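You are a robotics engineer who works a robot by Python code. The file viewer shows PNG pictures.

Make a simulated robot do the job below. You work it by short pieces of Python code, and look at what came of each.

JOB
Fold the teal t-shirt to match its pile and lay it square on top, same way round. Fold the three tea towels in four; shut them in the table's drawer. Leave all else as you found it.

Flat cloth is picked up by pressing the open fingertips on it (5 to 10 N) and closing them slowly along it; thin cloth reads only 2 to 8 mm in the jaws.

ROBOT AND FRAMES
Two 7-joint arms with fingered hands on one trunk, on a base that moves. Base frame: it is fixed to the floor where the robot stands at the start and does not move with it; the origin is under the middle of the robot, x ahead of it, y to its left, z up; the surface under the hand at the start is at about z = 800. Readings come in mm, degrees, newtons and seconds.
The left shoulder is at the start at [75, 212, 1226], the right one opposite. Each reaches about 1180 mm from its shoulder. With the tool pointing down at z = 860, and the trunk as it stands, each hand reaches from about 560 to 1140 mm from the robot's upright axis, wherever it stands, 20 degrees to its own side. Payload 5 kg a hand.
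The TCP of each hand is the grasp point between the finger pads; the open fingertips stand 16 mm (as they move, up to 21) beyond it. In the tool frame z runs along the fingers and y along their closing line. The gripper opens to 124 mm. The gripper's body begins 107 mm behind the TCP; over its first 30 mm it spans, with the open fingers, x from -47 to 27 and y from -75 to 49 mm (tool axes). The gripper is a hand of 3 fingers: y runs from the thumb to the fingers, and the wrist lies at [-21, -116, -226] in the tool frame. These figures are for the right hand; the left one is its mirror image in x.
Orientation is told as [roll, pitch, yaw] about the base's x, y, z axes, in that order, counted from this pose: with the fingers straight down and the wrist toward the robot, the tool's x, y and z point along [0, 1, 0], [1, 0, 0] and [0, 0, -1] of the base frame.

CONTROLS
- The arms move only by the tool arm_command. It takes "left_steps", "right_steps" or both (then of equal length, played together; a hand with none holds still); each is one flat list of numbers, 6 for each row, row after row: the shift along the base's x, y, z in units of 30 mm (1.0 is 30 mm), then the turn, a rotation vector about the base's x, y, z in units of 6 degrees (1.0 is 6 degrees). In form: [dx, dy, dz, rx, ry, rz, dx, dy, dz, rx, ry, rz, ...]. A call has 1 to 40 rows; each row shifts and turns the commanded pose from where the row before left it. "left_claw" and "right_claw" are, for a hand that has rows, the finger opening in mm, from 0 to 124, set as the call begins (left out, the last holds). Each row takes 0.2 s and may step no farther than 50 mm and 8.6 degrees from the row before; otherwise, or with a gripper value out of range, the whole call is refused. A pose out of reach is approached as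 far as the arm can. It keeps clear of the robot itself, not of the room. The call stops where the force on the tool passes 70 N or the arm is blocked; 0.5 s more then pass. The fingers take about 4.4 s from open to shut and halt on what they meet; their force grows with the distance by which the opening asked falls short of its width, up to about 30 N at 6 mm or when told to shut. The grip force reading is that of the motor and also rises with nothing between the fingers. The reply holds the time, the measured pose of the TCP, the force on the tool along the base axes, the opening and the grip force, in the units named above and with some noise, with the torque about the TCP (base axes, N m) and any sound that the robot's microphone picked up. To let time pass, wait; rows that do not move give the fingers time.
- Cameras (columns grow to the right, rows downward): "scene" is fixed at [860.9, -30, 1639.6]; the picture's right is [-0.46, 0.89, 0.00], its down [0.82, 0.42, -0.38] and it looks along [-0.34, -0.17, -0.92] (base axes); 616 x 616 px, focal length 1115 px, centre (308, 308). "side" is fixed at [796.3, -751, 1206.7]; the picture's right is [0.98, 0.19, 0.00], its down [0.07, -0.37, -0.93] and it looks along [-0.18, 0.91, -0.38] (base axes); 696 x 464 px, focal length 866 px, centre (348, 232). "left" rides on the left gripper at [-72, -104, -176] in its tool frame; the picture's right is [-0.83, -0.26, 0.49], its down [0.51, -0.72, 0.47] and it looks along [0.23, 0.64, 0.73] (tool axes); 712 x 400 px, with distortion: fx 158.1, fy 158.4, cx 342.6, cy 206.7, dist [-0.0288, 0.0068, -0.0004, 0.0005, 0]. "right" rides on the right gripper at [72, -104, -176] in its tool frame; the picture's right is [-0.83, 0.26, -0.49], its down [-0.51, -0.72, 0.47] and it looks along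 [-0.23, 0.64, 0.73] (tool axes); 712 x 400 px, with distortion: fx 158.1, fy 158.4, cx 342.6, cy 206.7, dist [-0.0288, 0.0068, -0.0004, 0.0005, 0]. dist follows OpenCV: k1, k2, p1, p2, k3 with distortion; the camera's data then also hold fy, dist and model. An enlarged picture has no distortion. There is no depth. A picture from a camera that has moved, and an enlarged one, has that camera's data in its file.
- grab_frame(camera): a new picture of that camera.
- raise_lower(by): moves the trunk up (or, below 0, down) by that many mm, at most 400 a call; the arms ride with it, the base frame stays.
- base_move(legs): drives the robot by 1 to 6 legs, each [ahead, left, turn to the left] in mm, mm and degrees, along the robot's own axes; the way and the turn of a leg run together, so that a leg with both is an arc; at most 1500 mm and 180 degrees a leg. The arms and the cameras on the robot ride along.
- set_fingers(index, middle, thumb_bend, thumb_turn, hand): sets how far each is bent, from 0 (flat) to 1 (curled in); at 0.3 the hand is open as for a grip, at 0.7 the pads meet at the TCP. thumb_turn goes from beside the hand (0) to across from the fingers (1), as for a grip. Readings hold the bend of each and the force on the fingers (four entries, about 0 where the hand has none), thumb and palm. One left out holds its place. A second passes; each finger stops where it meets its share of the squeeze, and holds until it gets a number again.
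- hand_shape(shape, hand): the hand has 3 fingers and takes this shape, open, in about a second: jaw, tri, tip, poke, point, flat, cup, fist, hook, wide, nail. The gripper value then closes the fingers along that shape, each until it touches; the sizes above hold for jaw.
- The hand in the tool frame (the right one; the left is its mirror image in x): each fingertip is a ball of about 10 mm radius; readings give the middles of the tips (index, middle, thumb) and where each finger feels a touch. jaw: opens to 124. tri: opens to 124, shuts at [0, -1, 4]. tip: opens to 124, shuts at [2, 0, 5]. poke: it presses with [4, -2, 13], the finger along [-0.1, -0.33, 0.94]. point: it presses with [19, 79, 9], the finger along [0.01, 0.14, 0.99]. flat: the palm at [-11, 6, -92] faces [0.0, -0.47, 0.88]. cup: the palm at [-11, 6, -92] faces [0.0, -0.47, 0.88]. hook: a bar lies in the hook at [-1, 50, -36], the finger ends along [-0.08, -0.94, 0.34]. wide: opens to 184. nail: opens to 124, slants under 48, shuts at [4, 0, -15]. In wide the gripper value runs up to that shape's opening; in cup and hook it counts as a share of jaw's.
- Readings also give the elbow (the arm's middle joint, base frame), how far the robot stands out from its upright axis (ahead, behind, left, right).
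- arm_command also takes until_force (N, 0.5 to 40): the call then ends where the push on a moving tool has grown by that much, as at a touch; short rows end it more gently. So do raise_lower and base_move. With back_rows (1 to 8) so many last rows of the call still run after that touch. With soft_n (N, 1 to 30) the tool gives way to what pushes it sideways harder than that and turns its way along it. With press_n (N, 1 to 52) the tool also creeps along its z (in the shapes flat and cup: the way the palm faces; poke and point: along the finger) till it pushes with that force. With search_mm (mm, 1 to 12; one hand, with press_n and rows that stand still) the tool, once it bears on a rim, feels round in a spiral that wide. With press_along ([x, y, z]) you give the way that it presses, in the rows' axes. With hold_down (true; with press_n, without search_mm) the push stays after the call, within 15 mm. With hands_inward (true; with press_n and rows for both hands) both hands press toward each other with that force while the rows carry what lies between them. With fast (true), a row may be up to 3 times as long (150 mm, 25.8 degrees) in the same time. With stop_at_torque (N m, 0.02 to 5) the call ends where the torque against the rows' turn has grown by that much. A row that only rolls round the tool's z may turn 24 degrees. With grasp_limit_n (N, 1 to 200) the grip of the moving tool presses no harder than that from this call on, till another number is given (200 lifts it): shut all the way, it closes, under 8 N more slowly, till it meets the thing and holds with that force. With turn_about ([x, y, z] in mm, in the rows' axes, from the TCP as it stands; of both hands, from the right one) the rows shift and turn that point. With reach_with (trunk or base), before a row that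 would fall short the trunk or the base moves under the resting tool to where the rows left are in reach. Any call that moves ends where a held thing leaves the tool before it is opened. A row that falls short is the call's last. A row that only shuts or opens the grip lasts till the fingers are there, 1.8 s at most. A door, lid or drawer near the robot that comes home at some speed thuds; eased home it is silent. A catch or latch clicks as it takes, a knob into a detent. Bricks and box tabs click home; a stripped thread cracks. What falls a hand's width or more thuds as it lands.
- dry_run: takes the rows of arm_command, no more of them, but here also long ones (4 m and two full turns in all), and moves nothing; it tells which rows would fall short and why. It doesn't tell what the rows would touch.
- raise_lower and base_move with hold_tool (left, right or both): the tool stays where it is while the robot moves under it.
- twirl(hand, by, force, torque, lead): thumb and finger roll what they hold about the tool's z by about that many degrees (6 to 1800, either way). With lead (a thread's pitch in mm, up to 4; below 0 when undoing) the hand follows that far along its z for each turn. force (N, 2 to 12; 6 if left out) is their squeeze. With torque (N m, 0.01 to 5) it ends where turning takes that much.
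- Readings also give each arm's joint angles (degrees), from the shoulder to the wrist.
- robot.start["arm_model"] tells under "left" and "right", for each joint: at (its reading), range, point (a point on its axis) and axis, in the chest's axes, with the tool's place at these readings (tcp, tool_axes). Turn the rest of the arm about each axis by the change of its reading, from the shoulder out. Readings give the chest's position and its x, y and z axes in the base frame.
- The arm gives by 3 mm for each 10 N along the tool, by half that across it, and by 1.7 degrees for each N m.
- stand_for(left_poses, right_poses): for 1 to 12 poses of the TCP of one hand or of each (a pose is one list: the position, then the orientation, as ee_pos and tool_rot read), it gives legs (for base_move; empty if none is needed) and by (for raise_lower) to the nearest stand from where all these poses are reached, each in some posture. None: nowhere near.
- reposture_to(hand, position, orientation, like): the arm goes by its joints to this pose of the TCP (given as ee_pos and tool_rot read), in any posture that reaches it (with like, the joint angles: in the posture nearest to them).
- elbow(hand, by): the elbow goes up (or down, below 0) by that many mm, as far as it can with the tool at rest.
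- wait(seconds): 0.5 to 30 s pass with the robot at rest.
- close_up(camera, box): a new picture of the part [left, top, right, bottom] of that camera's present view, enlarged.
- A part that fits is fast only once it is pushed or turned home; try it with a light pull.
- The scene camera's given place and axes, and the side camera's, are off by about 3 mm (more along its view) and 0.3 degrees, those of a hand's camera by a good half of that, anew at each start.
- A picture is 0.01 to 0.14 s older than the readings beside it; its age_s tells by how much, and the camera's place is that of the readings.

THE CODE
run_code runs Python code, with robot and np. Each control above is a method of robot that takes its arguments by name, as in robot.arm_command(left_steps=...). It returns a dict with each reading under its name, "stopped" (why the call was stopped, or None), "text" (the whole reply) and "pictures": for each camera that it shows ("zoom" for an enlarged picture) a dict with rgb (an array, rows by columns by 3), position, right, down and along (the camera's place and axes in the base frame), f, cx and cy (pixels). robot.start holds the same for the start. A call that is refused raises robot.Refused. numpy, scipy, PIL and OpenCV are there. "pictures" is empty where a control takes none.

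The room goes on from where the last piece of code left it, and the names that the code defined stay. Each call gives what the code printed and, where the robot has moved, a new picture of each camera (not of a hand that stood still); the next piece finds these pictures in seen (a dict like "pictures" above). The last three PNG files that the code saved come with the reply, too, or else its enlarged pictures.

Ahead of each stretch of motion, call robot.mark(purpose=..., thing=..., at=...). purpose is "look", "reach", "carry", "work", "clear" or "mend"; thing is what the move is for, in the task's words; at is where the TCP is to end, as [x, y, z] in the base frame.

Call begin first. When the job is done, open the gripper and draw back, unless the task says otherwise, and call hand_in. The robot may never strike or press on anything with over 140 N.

Request:
begin()

```text
The code runs in /workdir/runs/start0.
time: 0.0
left_ee_pos: [815.1, 151.6, 915.2]
left_tool_rot: [-0.1, 0.3, -0.1]
left_contact_force: [0.0, 0.0, 0.0]
left_torque: [0.0, 0.0, 0.0]
left_opening: 123.7
left_finger_force: 0.1
left_shape: jaw
left_bend: [0.3, 0.3, 0.3, 0.97]
left_finger forces: [0.1, 0.0, 0.0, 0.1, 0.1, 0.0]
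left_fingertips: [[-9.5, 70.5, 3.9], [15.8, 70.9, 5.0], [-0.4, -71.3, 2.0]]
left_joint angles: [65.8, 16.9, -20.5, 102.4, 16.3, -96.9, 23.2]
left_elbow: [383.0, 338.0, 880.9]
right_ee_pos: [607.8, -320.1, 1013.9]
right_tool_rot: [0.1, -0.3, -0.1]
right_contact_force: [0.0, 0.0, 0.0]
right_torque: [0.0, 0.0, 0.0]
right_opening: 123.7
right_finger_force: 0.1
right_shape: jaw
right_bend: [0.3, 0.3, 0.3, 0.97]
right_finger forces: [0.0, 0.1, 0.0, 0.0, 0.0, 0.1]
right_fingertips: [[9.0, 71.0, 3.4], [-16.0, 71.4, 5.2], [-0.3, -72.4, 2.3]]
right_joint angles: [60.6, 65.9, -21.5, 132.7, -125.3, 88.4, -133.0]
right_elbow: [214.0, -643.1, 1069.0]
trunk travel left (down, up): [-421.0, 143.0]
robot x, y, heading: [2.4, 0.8, -0.1]
stands out: [910.0, 260.0, 420.0, 740.0]
chest position: [57.0, 0.2, 1235.5]
chest axes: [[0.8812, 0.0, -0.4728], [0.0, 1.0, 0.0], [0.4728, 0.0, 0.8812]]
at 0 s; pictures: scene, right, left, side
```

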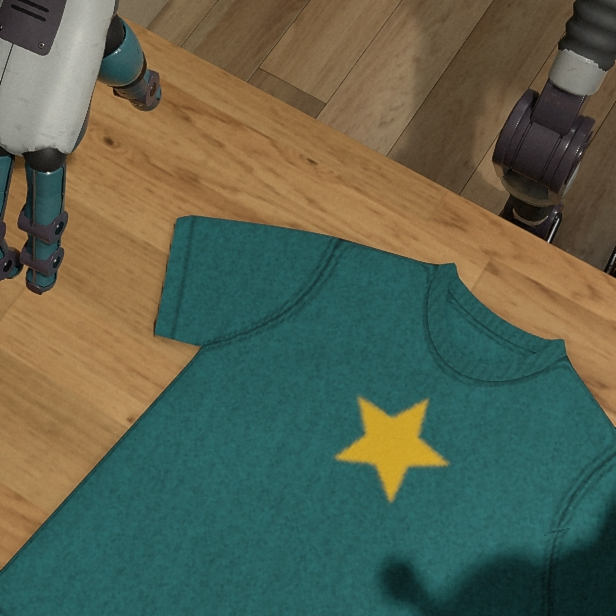

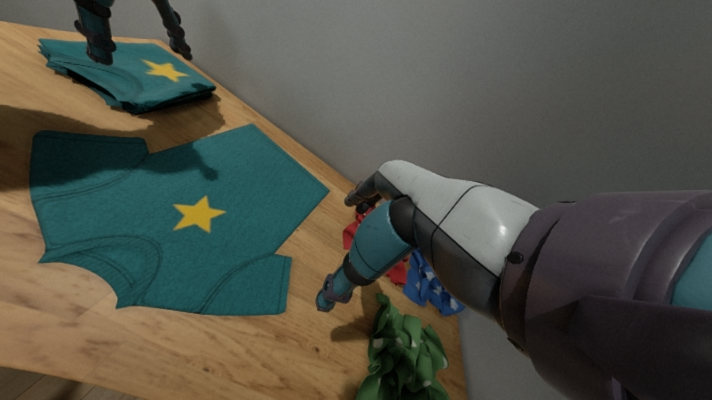

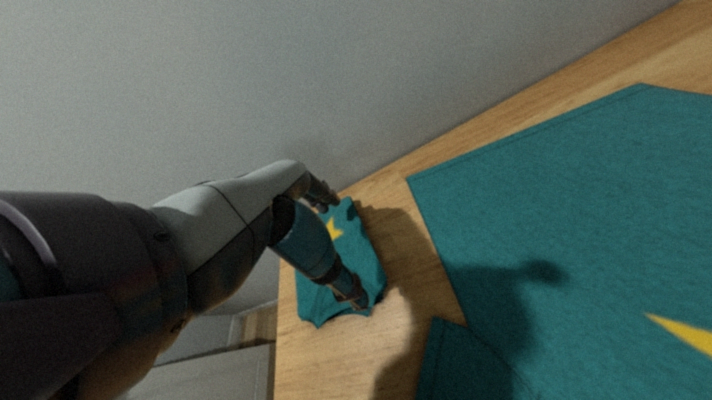

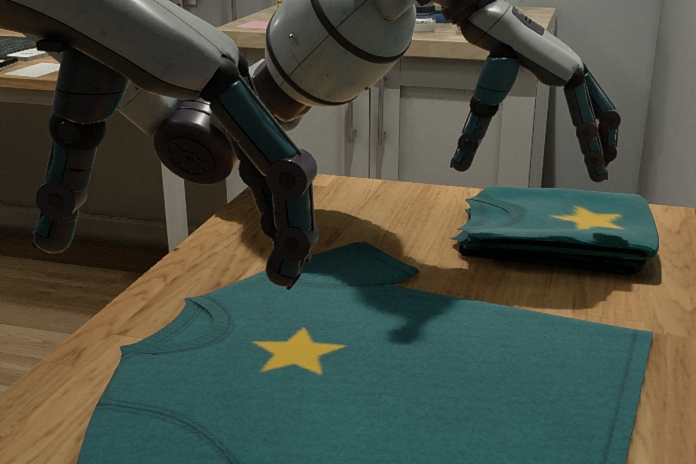

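```python
import numpy as np, cv2, json
from PIL import Image
print(robot.start.keys())
for k,v in robot.start['pictures'].items():
    print(k,{a:(b if a!='rgb' else b.shape) for a,b in v.items()})
print(robot.start['arm_model'])
print([m for m in dir(robot) if not m.startswith('_')])
```

```text
dict_keys(['stopped', 'text', 'time', 'left_ee_pos', 'left_tool_rot', 'left_contact_force', 'left_torque', 'left_opening', 'left_finger_force', 'left_shape', 'left_bend', 'left_finger forces', 'left_fingertips', 'left_joint angles', 'left_elbow', 'right_ee_pos', 'right_tool_rot', 'right_contact_force', 'right_torque', 'right_opening', 'right_finger_force', 'right_shape', 'right_bend', 'right_finger forces', 'right_fingertips', 'right_joint angles', 'right_elbow', 'trunk travel left (down, up)', 'robot x, y, heading', 'stands out', 'chest position', 'chest axes', 'pictures', 'arm_model'])
scene {'position': array([ 860.9,  -30. , 1639.6]), 'right': array([-0.4564,  0.8898,  0.    ]), 'down': array([ 0.8229,  0.4221, -0.3804]), 'along': array([-0.3385, -0.1736, -0.9248]), 'f': 1115.4, 'cx': 308.0, 'cy': 308.0, 'age_s': 0.076, 'rgb': (616, 616, 3)}
right {'position': array([ 502.6, -248.1, 1189.2]), 'right': array([ 0.2577, -0.8316,  0.4919]), 'down': array([-0.7195, -0.505 , -0.4768]), 'along': array([ 0.6449, -0.2311, -0.7285]), 'f': 158.1, 'cx': 342.6, 'cy': 206.7, 'fy': 158.4, 'dist': array([-0.0288,  0.0068, -0.0004,  0.0005,  0.    ]), 'model': 'radial', 'age_s': 0.053, 'rgb': (400, 712, 3)}
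left {'position': array([ 712.3,   80.8, 1092.5]), 'right': array([-0.2656, -0.8307, -0.4892]), 'down': array([-0.7233,  0.5072, -0.4685]), 'along': array([ 0.6374,  0.2294, -0.7356]), 'f': 158.1, 'cx': 342.6, 'cy': 206.7, 'fy': 158.4, 'dist': array([-0.0288,  0.0068, -0.0004,  0.0005,  0.    ]), 'model': 'radial', 'age_s': 0.039, 'rgb': (400, 712, 3)}
side {'position': array([ 796.3, -751. , 1206.7]), 'right': array([0.9812, 0.1928, 0.    ]), 'down': array([ 0.0732, -0.3724, -0.9252]), 'along': array([-0.1783,  0.9078, -0.3795]), 'f': 865.8, 'cx': 348.0, 'cy': 232.0, 'age_s': 0.087, 'rgb': (464, 696, 3)}
{'left': {'at': [65.77, 16.87, -20.53, 102.44, 16.34, -96.88, 23.18], 'range': [[-66.0, 170.0], [-23.0, 147.0], [-147.0, 147.0], [2.0, 144.0], [-164.0, 164.0], [-115.0, 115.0], [-172.0, 172.0]], 'point': [[20.0, 127.9, 0.0], [20.0, 211.7, 0.0], [145.2, 253.4, -56.4], [454.6, 338.5, -158.7], [528.2, 290.9, -42.2], [611.6, 173.7, 221.4], [661.4, 173.6, 198.1]], 'axis': [[0.0, -1.0, 0.0], [0.4104, 0.0, 0.9119], [-0.8727, -0.2901, 0.3928], [0.1038, -0.8962, -0.4313], [-0.2779, 0.3902, -0.8778], [-0.1691, -0.9194, -0.3552], [-0.9055, 0.0026, 0.4243]], 'slides': [False, False, False, False, False, False, False], 'tcp': [819.4, 151.7, 76.3], 'tool_axes': [[0.0022, 1.0, -0.0014], [0.8838, -0.0013, 0.4678], [0.4678, -0.0023, -0.8838]]}, 'right': {'at': [60.62, 65.95, -21.48, 132.72, -125.32, 88.37, -133.04], 'range': [[-66.0, 170.0], [-23.0, 147.0], [-147.0, 147.0], [2.0, 144.0], [-164.0, 164.0], [-115.0, 115.0], [-172.0, 172.0]], 'point': [[20.0, -128.0, 0.0], [20.0, -211.7, 0.0], [71.0, -342.8, -28.7], [216.7, -643.2, -72.4], [287.9, -560.7, 24.4], [380.6, -341.7, 207.8], [430.7, -341.7, 185.0]], 'axis': [[0.0, -1.0, 0.0], [-0.4906, 0.0, -0.8714], [0.3551, -0.9132, -0.2], [-0.5608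, -0.3793, 0.7359], [0.3086, 0.7291, 0.6109], [-0.3027, 0.6841, -0.6636], [0.9102, 0.0009, -0.4142]], 'slides': [False, False, False, False, False, False, False], 'tcp': [590.0, -320.1, 65.0], 'tool_axes': [[0.0001, 1.0, 0.0024], [0.8786, -0.0013, 0.4776], [0.4776, 0.0021, -0.8786]]}}
['Refused', 'start']
at 0 s; pictures: none, as the robot has not moved
```

```python
import numpy as np, cv2
from PIL import Image
from scipy.spatial.transform import Rotation as Rot
def proj(c,P):
    P=np.asarray(P,float); d=P-np.asarray(c['position'])
    x=d@np.asarray(c['right']); y=d@np.asarray(c['down']); z=d@np.asarray(c['along'])
    zz=np.where(z>1e-6,z,np.nan)
    x=x/zz; y=y/zz
    if c.get('dist') is not None:
        k1,k2,p1,p2,k3=c['dist']; r2=x*x+y*y
        rad=1+k1*r2+k2*r2**2+k3*r2**3
        x,y=x*rad+2*p1*x*y+p2*(r2+2*x*x), y*rad+p1*(r2+2*y*y)+2*p2*x*y
    return np.stack([c['f']*x+c['cx'], c.get('fy',c['f'])*y+c['cy']],-1)
def ray(c,u,v):
    x=(u-c['cx'])/c['f']; y=(v-c['cy'])/c.get('fy',c['f'])
    if c.get('dist') is not None:
        k1,k2,p1,p2,k3=c['dist']; x0,y0=x,y
        for i in range(40):
            r2=x*x+y*y; rad=1+k1*r2+k2*r2**2+k3*r2**3
            x,y=(x0-(2*p1*x*y+p2*(r2+2*x*x)))/rad,(y0-(p1*(r2+2*y*y)+2*p2*x*y))/rad
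    d=x*np.asarray(c['right'])+y*np.asarray(c['down'])+np.asarray(c['along'])
    return d/np.linalg.norm(d)
def px(c,u,v,z=800):
    d=ray(c,u,v); p=np.asarray(c['position']); return np.round(p+d*(z-p[2])/d[2],1)
def tri(obs):
    A=np.zeros((3,3)); b=np.zeros(3)
    for c,u,v in obs:
        d=ray(c,u,v); M=np.eye(3)-np.outer(d,d); A+=M; b+=M@np.asarray(c['position'])
    P=np.linalg.solve(A,b)
    return np.round(P,1),[round(float(np.linalg.norm(np.cross(P-np.asarray(c['position']),ray(c,u,v)))),1) for c,u,v in obs]
def top(c,xr=(350,1300),yr=(-900,700),z=800,s=1.0,grid=100,name=None,gain=1.0):
    # picture: up = +x, left = +y
    xs=np.arange(xr[1],xr[0],-1/s); ys=np.arange(yr[1],yr[0],-1/s)
    X,Y=np.meshgrid(xs,ys,indexing='ij'); P=np.stack([X,Y,np.full_like(X,z)],-1)
    uv=np.nan_to_num(proj(c,P),nan=-1e3).astype(np.float32)
    im=cv2.remap(np.ascontiguousarray(c['rgb']),uv[...,0],uv[...,1],cv2.INTER_CUBIC)
    im=np.clip(im*gain,0,255).astype(np.uint8)
    if grid:
        ov=im.copy()
        for x in range(int(np.ceil(xr[0]/grid)*grid),xr[1]+1,grid):
            r=int(round((xr[1]-x)*s)); cv2.line(ov,(0,r),(im.shape[1],r),(255,255,255),1)
        for y in range(int(np.ceil(yr[0]/grid)*grid),yr[1]+1,grid):
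            q=int(round((yr[1]-y)*s)); cv2.line(ov,(q,0),(q,im.shape[0]),(255,255,255),1)
        im=cv2.addWeighted(im,0.7,ov,0.3,0)
        for x in range(int(np.ceil(xr[0]/grid)*grid),xr[1]+1,grid):
            r=int(round((xr[1]-x)*s)); cv2.putText(im,str(x),(2,r-2),0,0.4,(255,255,0),1)
        for y in range(int(np.ceil(yr[0]/grid)*grid),yr[1]+1,grid):
            q=int(round((yr[1]-y)*s)); cv2.putText(im,str(y),(q+2,12),0,0.4,(255,255,0),1)
    if name: Image.fromarray(im).save(name)
    return im
S=robot.start['pictures']
top(S['right'],name='a.png',s=0.8); top(S['left'],name='b.png',s=0.8); top(S['side'],name='c.png',s=0.8)
```

```text
at 0 s; pictures: a.png, b.png, c.png
```

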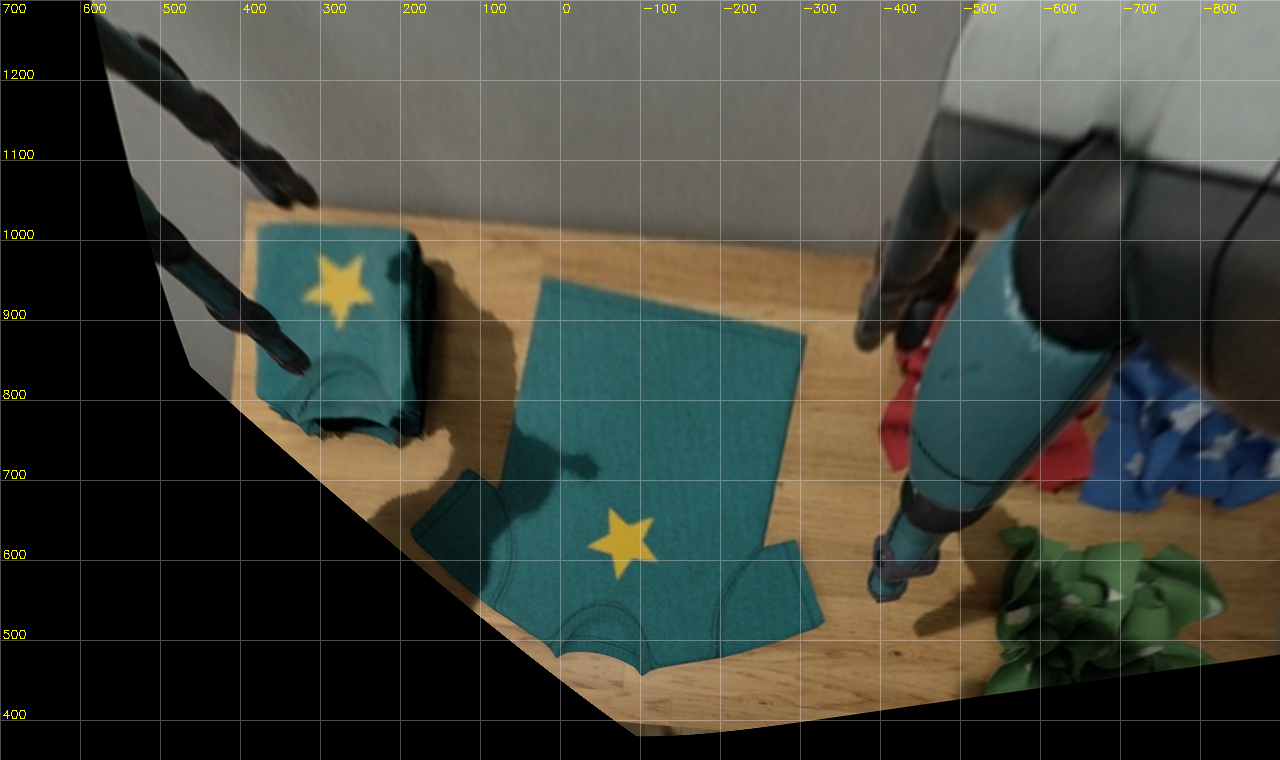

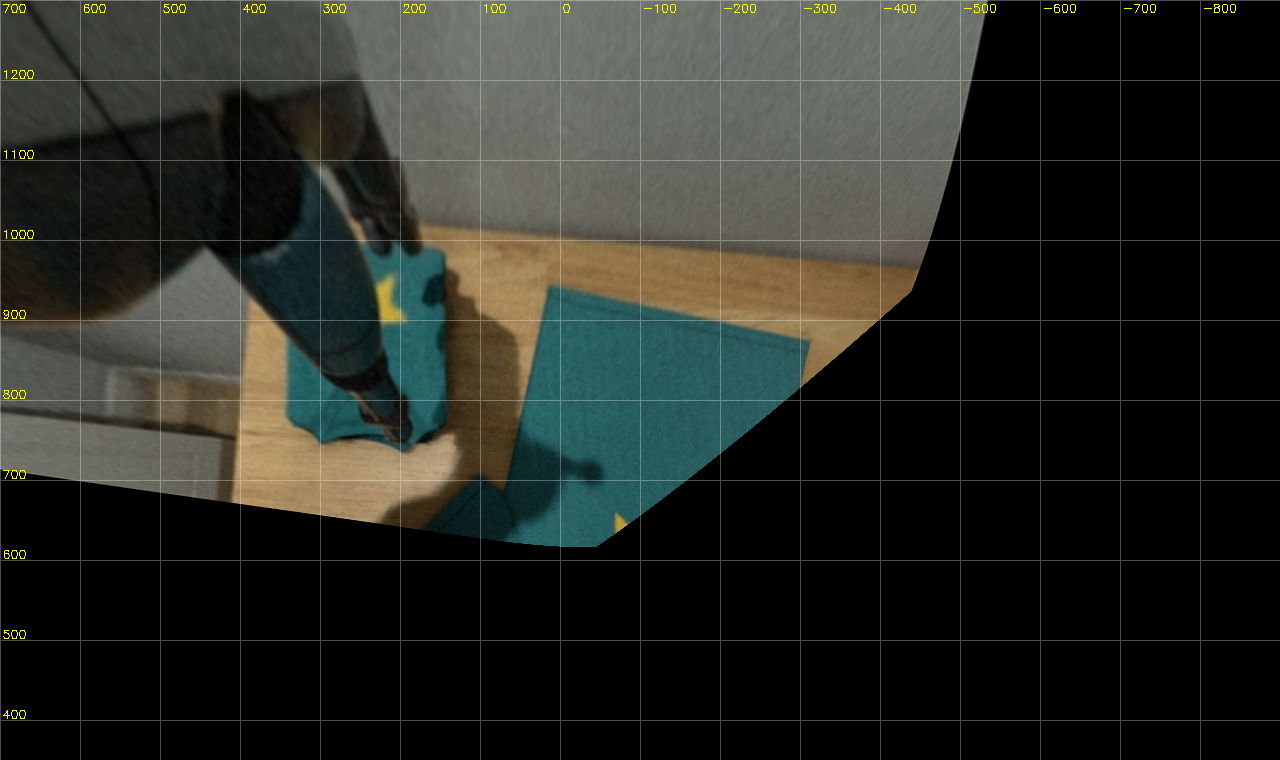

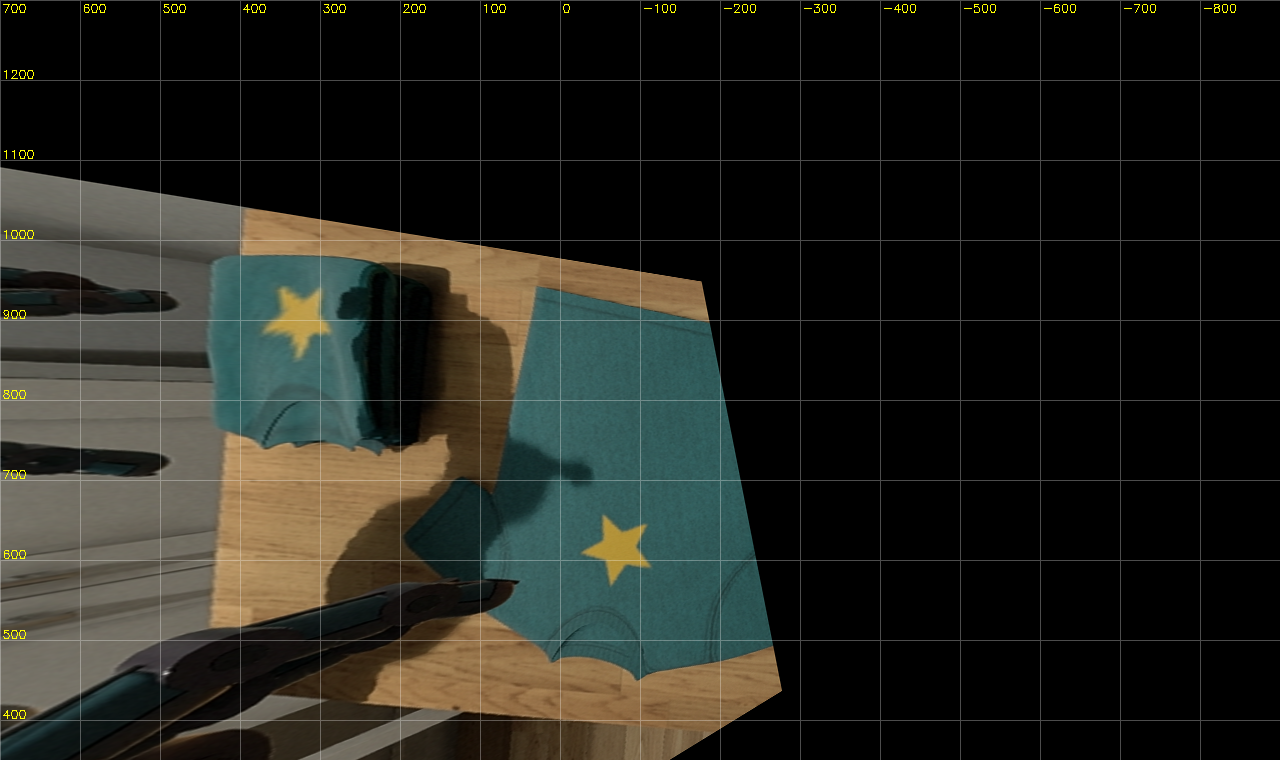

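```python
r=robot.close_up(camera='side',box=[440,160,680,300]); z1=r['pictures']['zoom']; print({a:(b if a!='rgb' else b.shape) for a,b in z1.items()})
Image.fromarray(np.clip(255*(z1['rgb']/255.)**0.55,0,255).astype(np.uint8)).save('a.png')
r=robot.close_up(camera='right',box=[20,10,240,140]); z2=r['pictures']['zoom']
Image.fromarray(np.clip(255*(z2['rgb']/255.)**0.55,0,255).astype(np.uint8)).save('b.png')
r=robot.close_up(camera='left',box=[260,180,440,340]); z3=r['pictures']['zoom']
Image.fromarray(np.clip(255*(z3['rgb']/255.)**0.55,0,255).astype(np.uint8)).save('c.png')
```

```text
{'position': array([ 796.3, -751. , 1206.7]), 'right': array([0.9812, 0.1928, 0.    ]), 'down': array([ 0.0732, -0.3724, -0.9252]), 'along': array([-0.1783,  0.9078, -0.3795]), 'f': 2510.9, 'cx': -266.8, 'cy': 237.8, 'age_s': 0.087, 'rgb': (464, 696, 3)}
at 0 s; pictures: a.png, b.png, c.png
```

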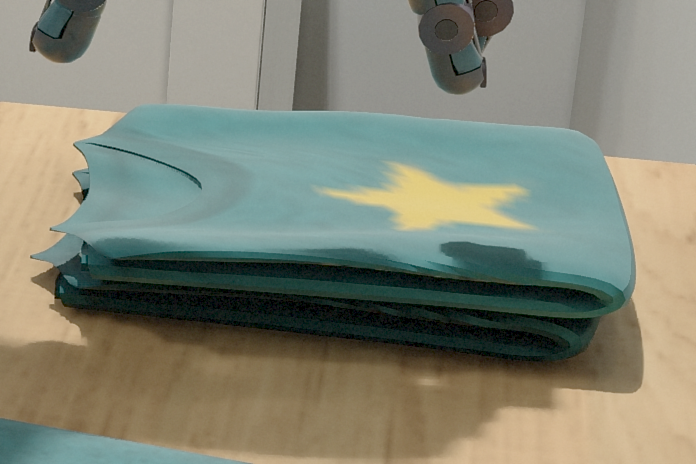

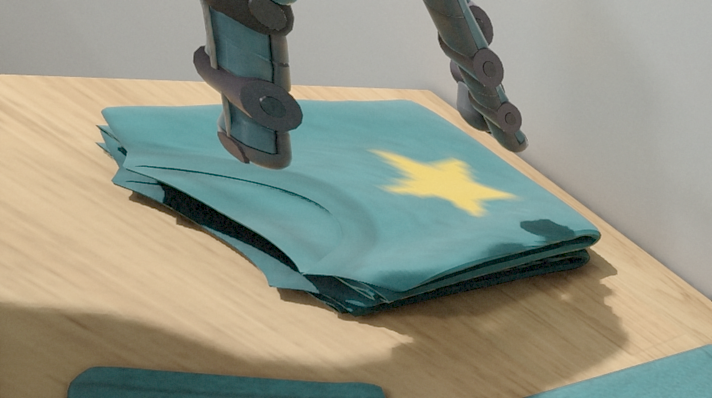

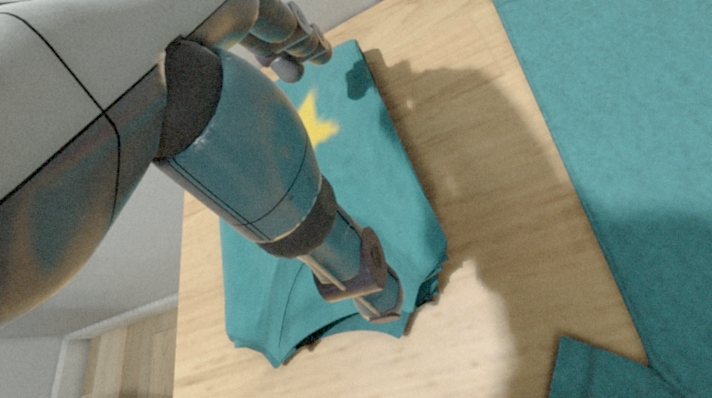

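```python
import time
def zoom(cam,box,name=None,g=0.7):
    z=robot.close_up(camera=cam,box=box)['pictures']['zoom']
    if name: Image.fromarray(np.clip(255*(z['rgb']/255.)**g,0,255).astype(np.uint8)).save(name)
    return z
za=zoom('right',[300,180,520,400],'a.png')
zb=zoom('side',[445,190,545,270],'b.png',0.45)
zc=zoom('side',[570,190,670,280],'c.png',0.45)
```

```text
at 0 s; pictures: a.png, b.png, c.png
```

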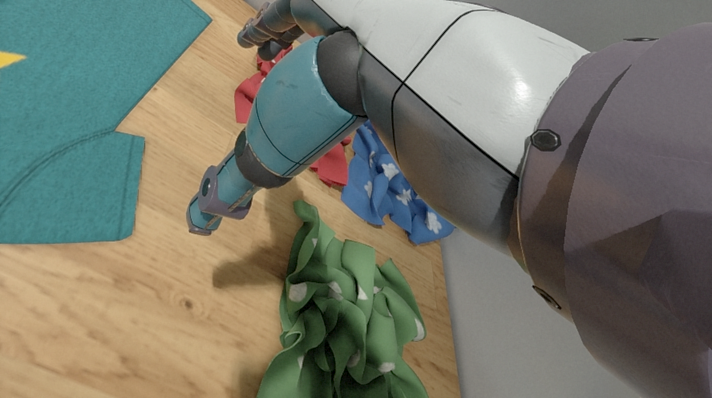

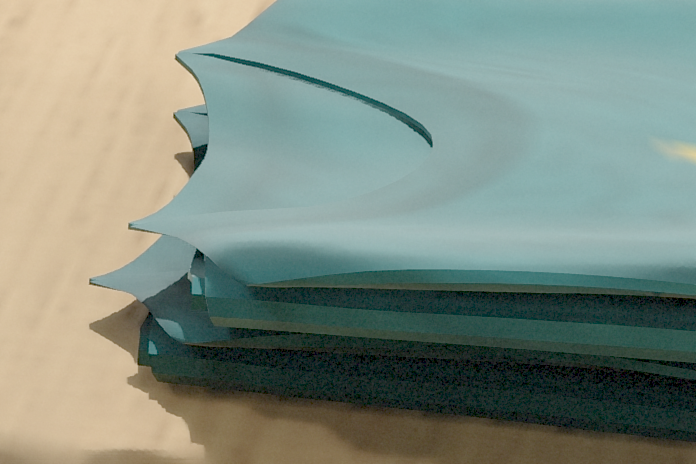

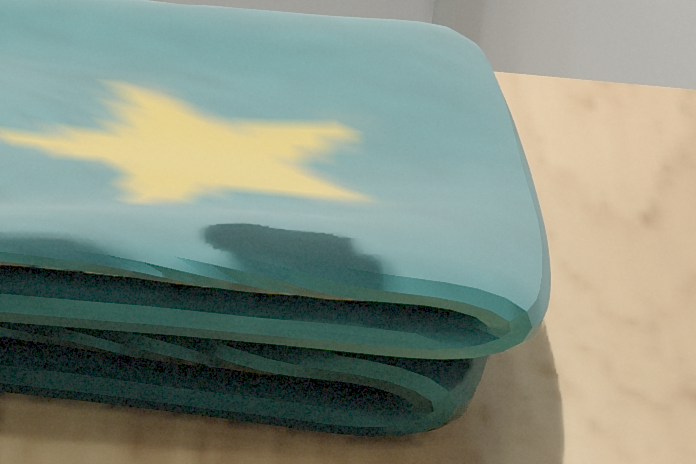

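```python
zoom('scene',[400,240,600,420],'a.png',0.6)
zoom('side',[100,280,260,380],'b.png',0.6)
zoom('side',[560,310,696,464],'c.png',0.6)
```

```text
at 0 s; pictures: a.png, b.png, c.png
```

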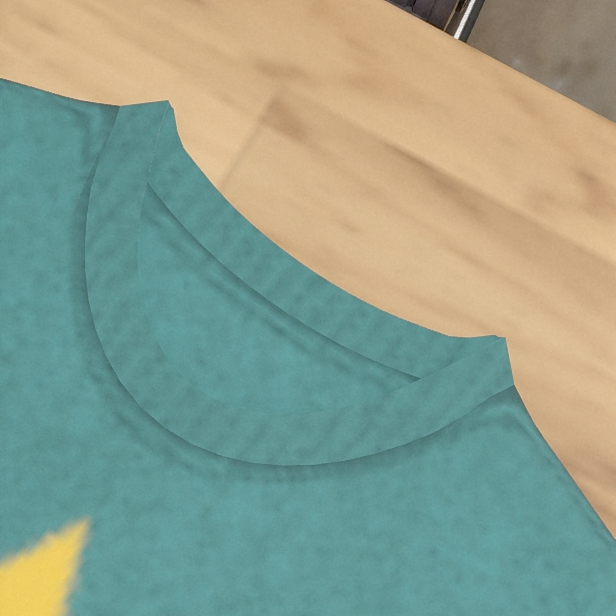

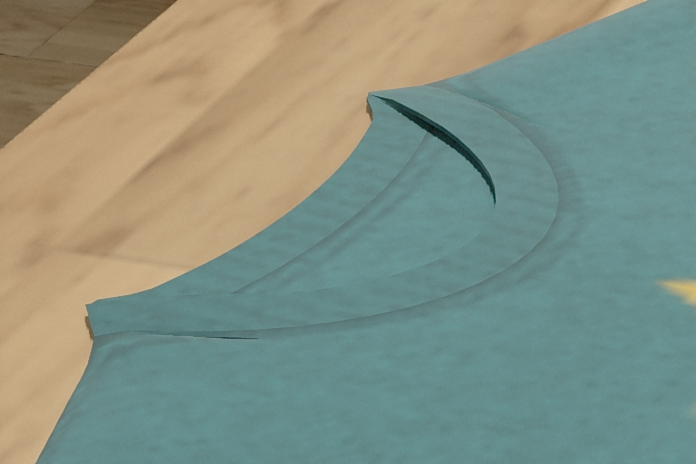

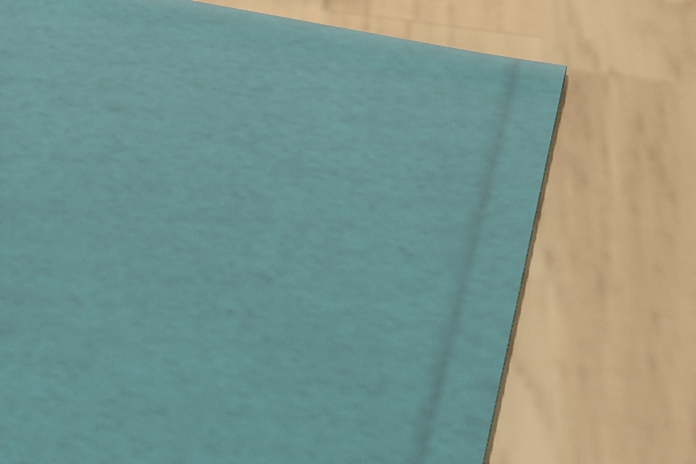

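```python
sc,sd,R_,L_=S['scene'],S['side'],S['right'],S['left']
def starc(c):
    im=c['rgb'].astype(int); m=((im[...,0]>150)&(im[...,1]>120)&(im[...,2]<80)&(im[...,0]-im[...,2]>110)).astype(np.uint8)
    n,l,st,ce=cv2.connectedComponentsWithStats(m); return [(np.round(ce[i],1),st[i,4]) for i in range(1,n) if st[i,4]>60]
for k in S: print(k,starc(S[k]))
print('collar R',tri([(sc,454.5,263),(sd,120.5,347)]))
print('collar L',tri([(sc,564,339.5),(sd,185,298)]))
for n,(u,v) in dict(collR=(454.5,263),collL=(564,339.5),slvR_top=(178,216),slvR_bot=(154,334),pitR=(200,346),shR=(340,238),side=(0,571),pitL=(560,532),edge1=(300,96),edge2=(610,276),edge0=(130,22)).items(): print(n,px(sc,u,v))
for n,(u,v) in dict(hemL=(653,332),pitL=(408,287),slvL_bot=(419,270),slvL_top=(363,242),hem=(632,460),collL=(185,298),collR=(120.5,347)).items(): print('side',n,px(sd,u,v))
top(sc,xr=(350,950),yr=(-450,250),s=1.5,grid=50,name='a.png')
top(sd,xr=(380,1050),yr=(-300,450),s=1.5,grid=50,name='b.png')
top(R_,xr=(380,1050),yr=(-400,450),s=1.5,grid=50,name='c.png')
```

```text
scene [(array([391.5, 443.9]), np.int32(4090))]
right [(array([165.1,  70.5]), np.int32(164)), (array([197.4, 214.3]), np.int32(617))]
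left [(array([332.2, 230.3]), np.int32(71)), (array([693.2, 335.9]), np.int32(530))]
side [(array([590.6, 219. ]), np.int32(312)), (array([297. , 351.7]), np.int32(1230))]
collar R (array([457. , -99.2, 799.8]), [4.9, 4.9])
collar L (array([479.2,   7.5, 800.5]), [4.6, 4.6])
collR [462.4 -98.1 800. ]
collL [484.    8.2 800. ]
slvR_top [ 529.  -323.3  800. ]
slvR_bot [ 630.4 -287.7  800. ]
pitR [ 622.5 -249.7  800. ]
shR [ 485.1 -192.7  800. ]
side [ 845.6 -294.6  800. ]
pitL [629.1  64.1 800. ]
edge1 [ 376.7 -286.3  800. ]
edge2 [414.7  20.7 800. ]
edge0 [ 377.1 -460.1  800. ]
side hemL [943.3  28.9 800. ]
side pitL [698.3  81.8 800. ]
side slvL_bot [704.7 127.3 800. ]
side slvL_top [629.1 194.2 800. ]
side hem [ 902.6 -181.2  800. ]
side collL [473.3  10.9 800. ]
side collR [451.1 -97.2 800. ]
at 0 s; pictures: a.png, b.png, c.png
```

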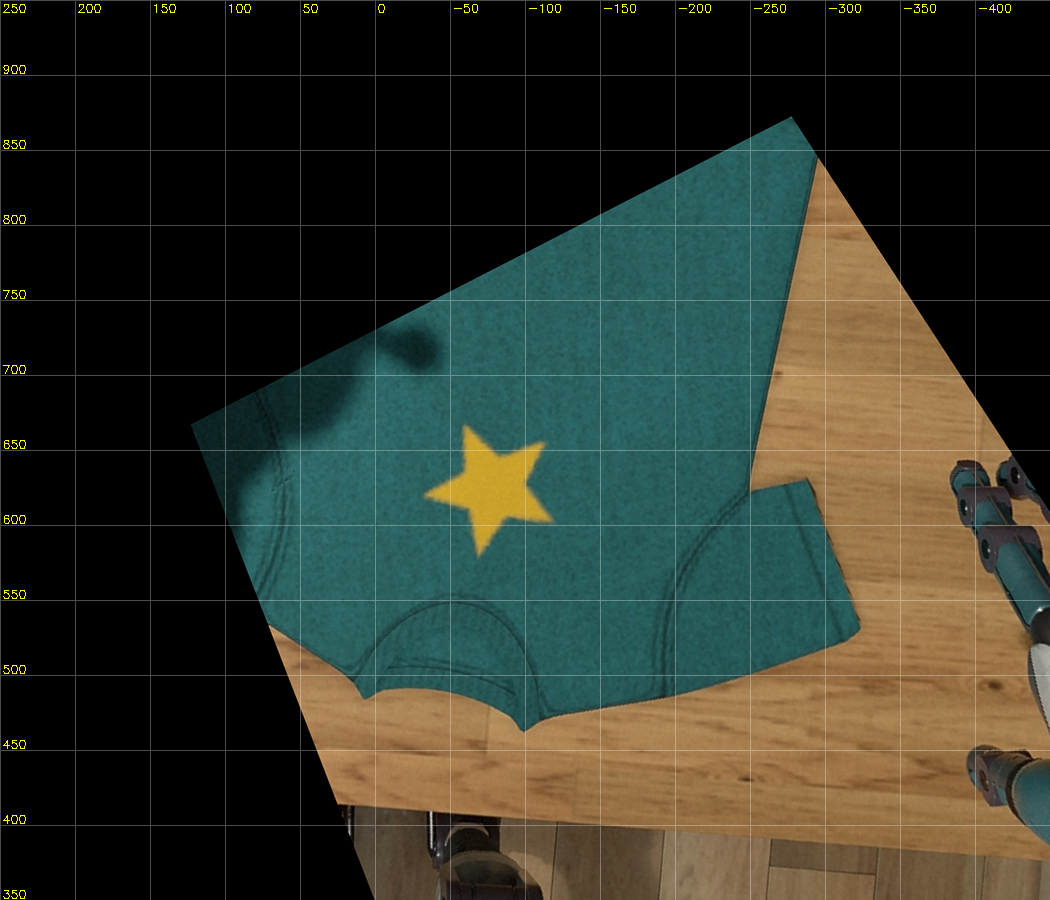

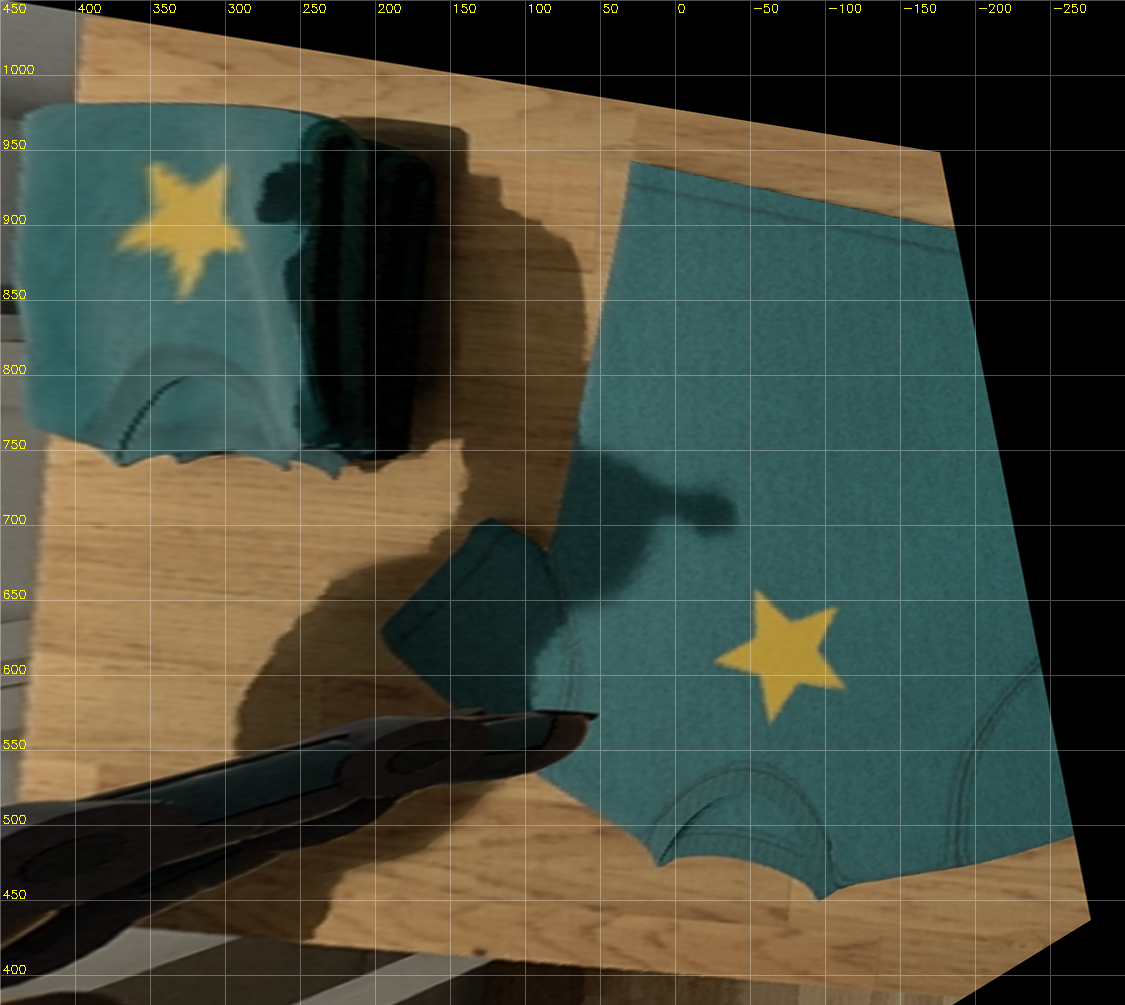

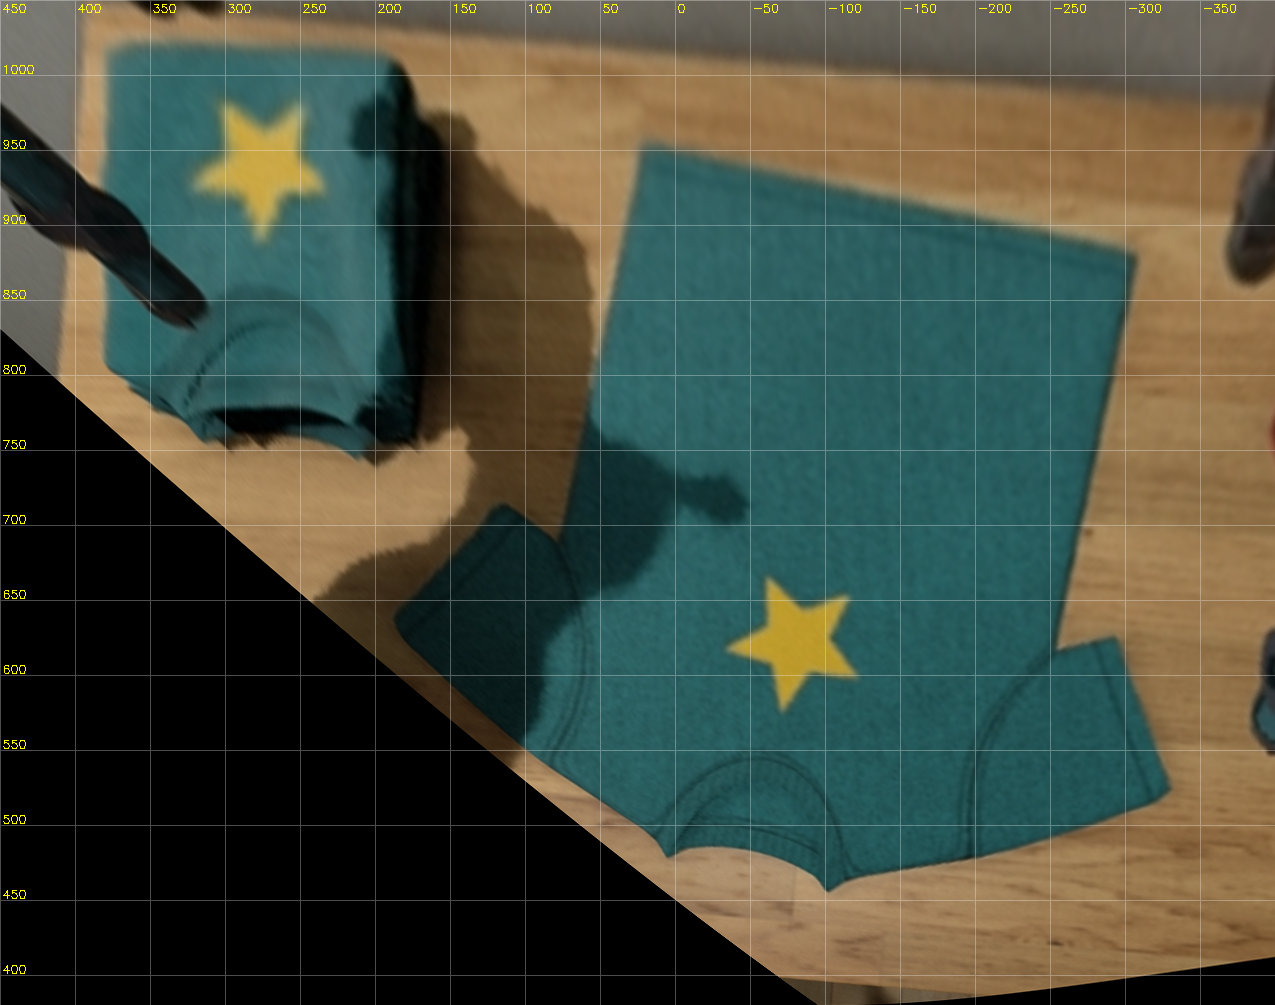

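```python
print('pile star',tri([(sd,590.6,219.0),(R_,165.1,70.5)]))
print('shirt star',tri([(sd,297,351.7),(R_,197.4,214.3),(sc,391.5,443.9)]))
for k,c,u,v in [('sd',sd,297,351.7),('R',R_,197.4,214.3),('sc',sc,391.5,443.9)]: print(k,px(c,u,v,802))
print('pile collar R',tri([(z1,51,229),(z2,301,272)]),'L',tri([(z1,74,143),(z2,127,152)]))
print('lower collar R',tri([(z1,31,257),(z2,270,287)]))
a=top(z1,xr=(700,1000),yr=(120,400),z=829,s=3,grid=50,gain=1.5); b=top(z2,xr=(700,1000),yr=(120,400),z=829,s=3,grid=50,gain=1.5); c=top(z3,xr=(700,1000),yr=(120,400),z=829,s=3,grid=50,gain=1.5)
Image.fromarray(a).save('a.png');Image.fromarray(b).save('b.png');Image.fromarray(c).save('c.png')
```

```text
pile star (array([892.6, 220.3, 840.6]), [1.0, 1.0])
shirt star (array([620.7, -79.1, 801.2]), [4.6, 1.3, 4.9])
sd [616.1 -77.1 802. ]
R [619.8 -80.8 802. ]
sc [626.  -77.9 802. ]
pile collar R (array([742.9, 173.9, 834.7]), [0.9, 0.9]) L (array([747.5, 267.2, 841.7]), [5.4, 5.4])
lower collar R (array([734.1, 193.7, 813.5]), [0.5, 0.5])
at 0 s; pictures: a.png, b.png, c.png
```

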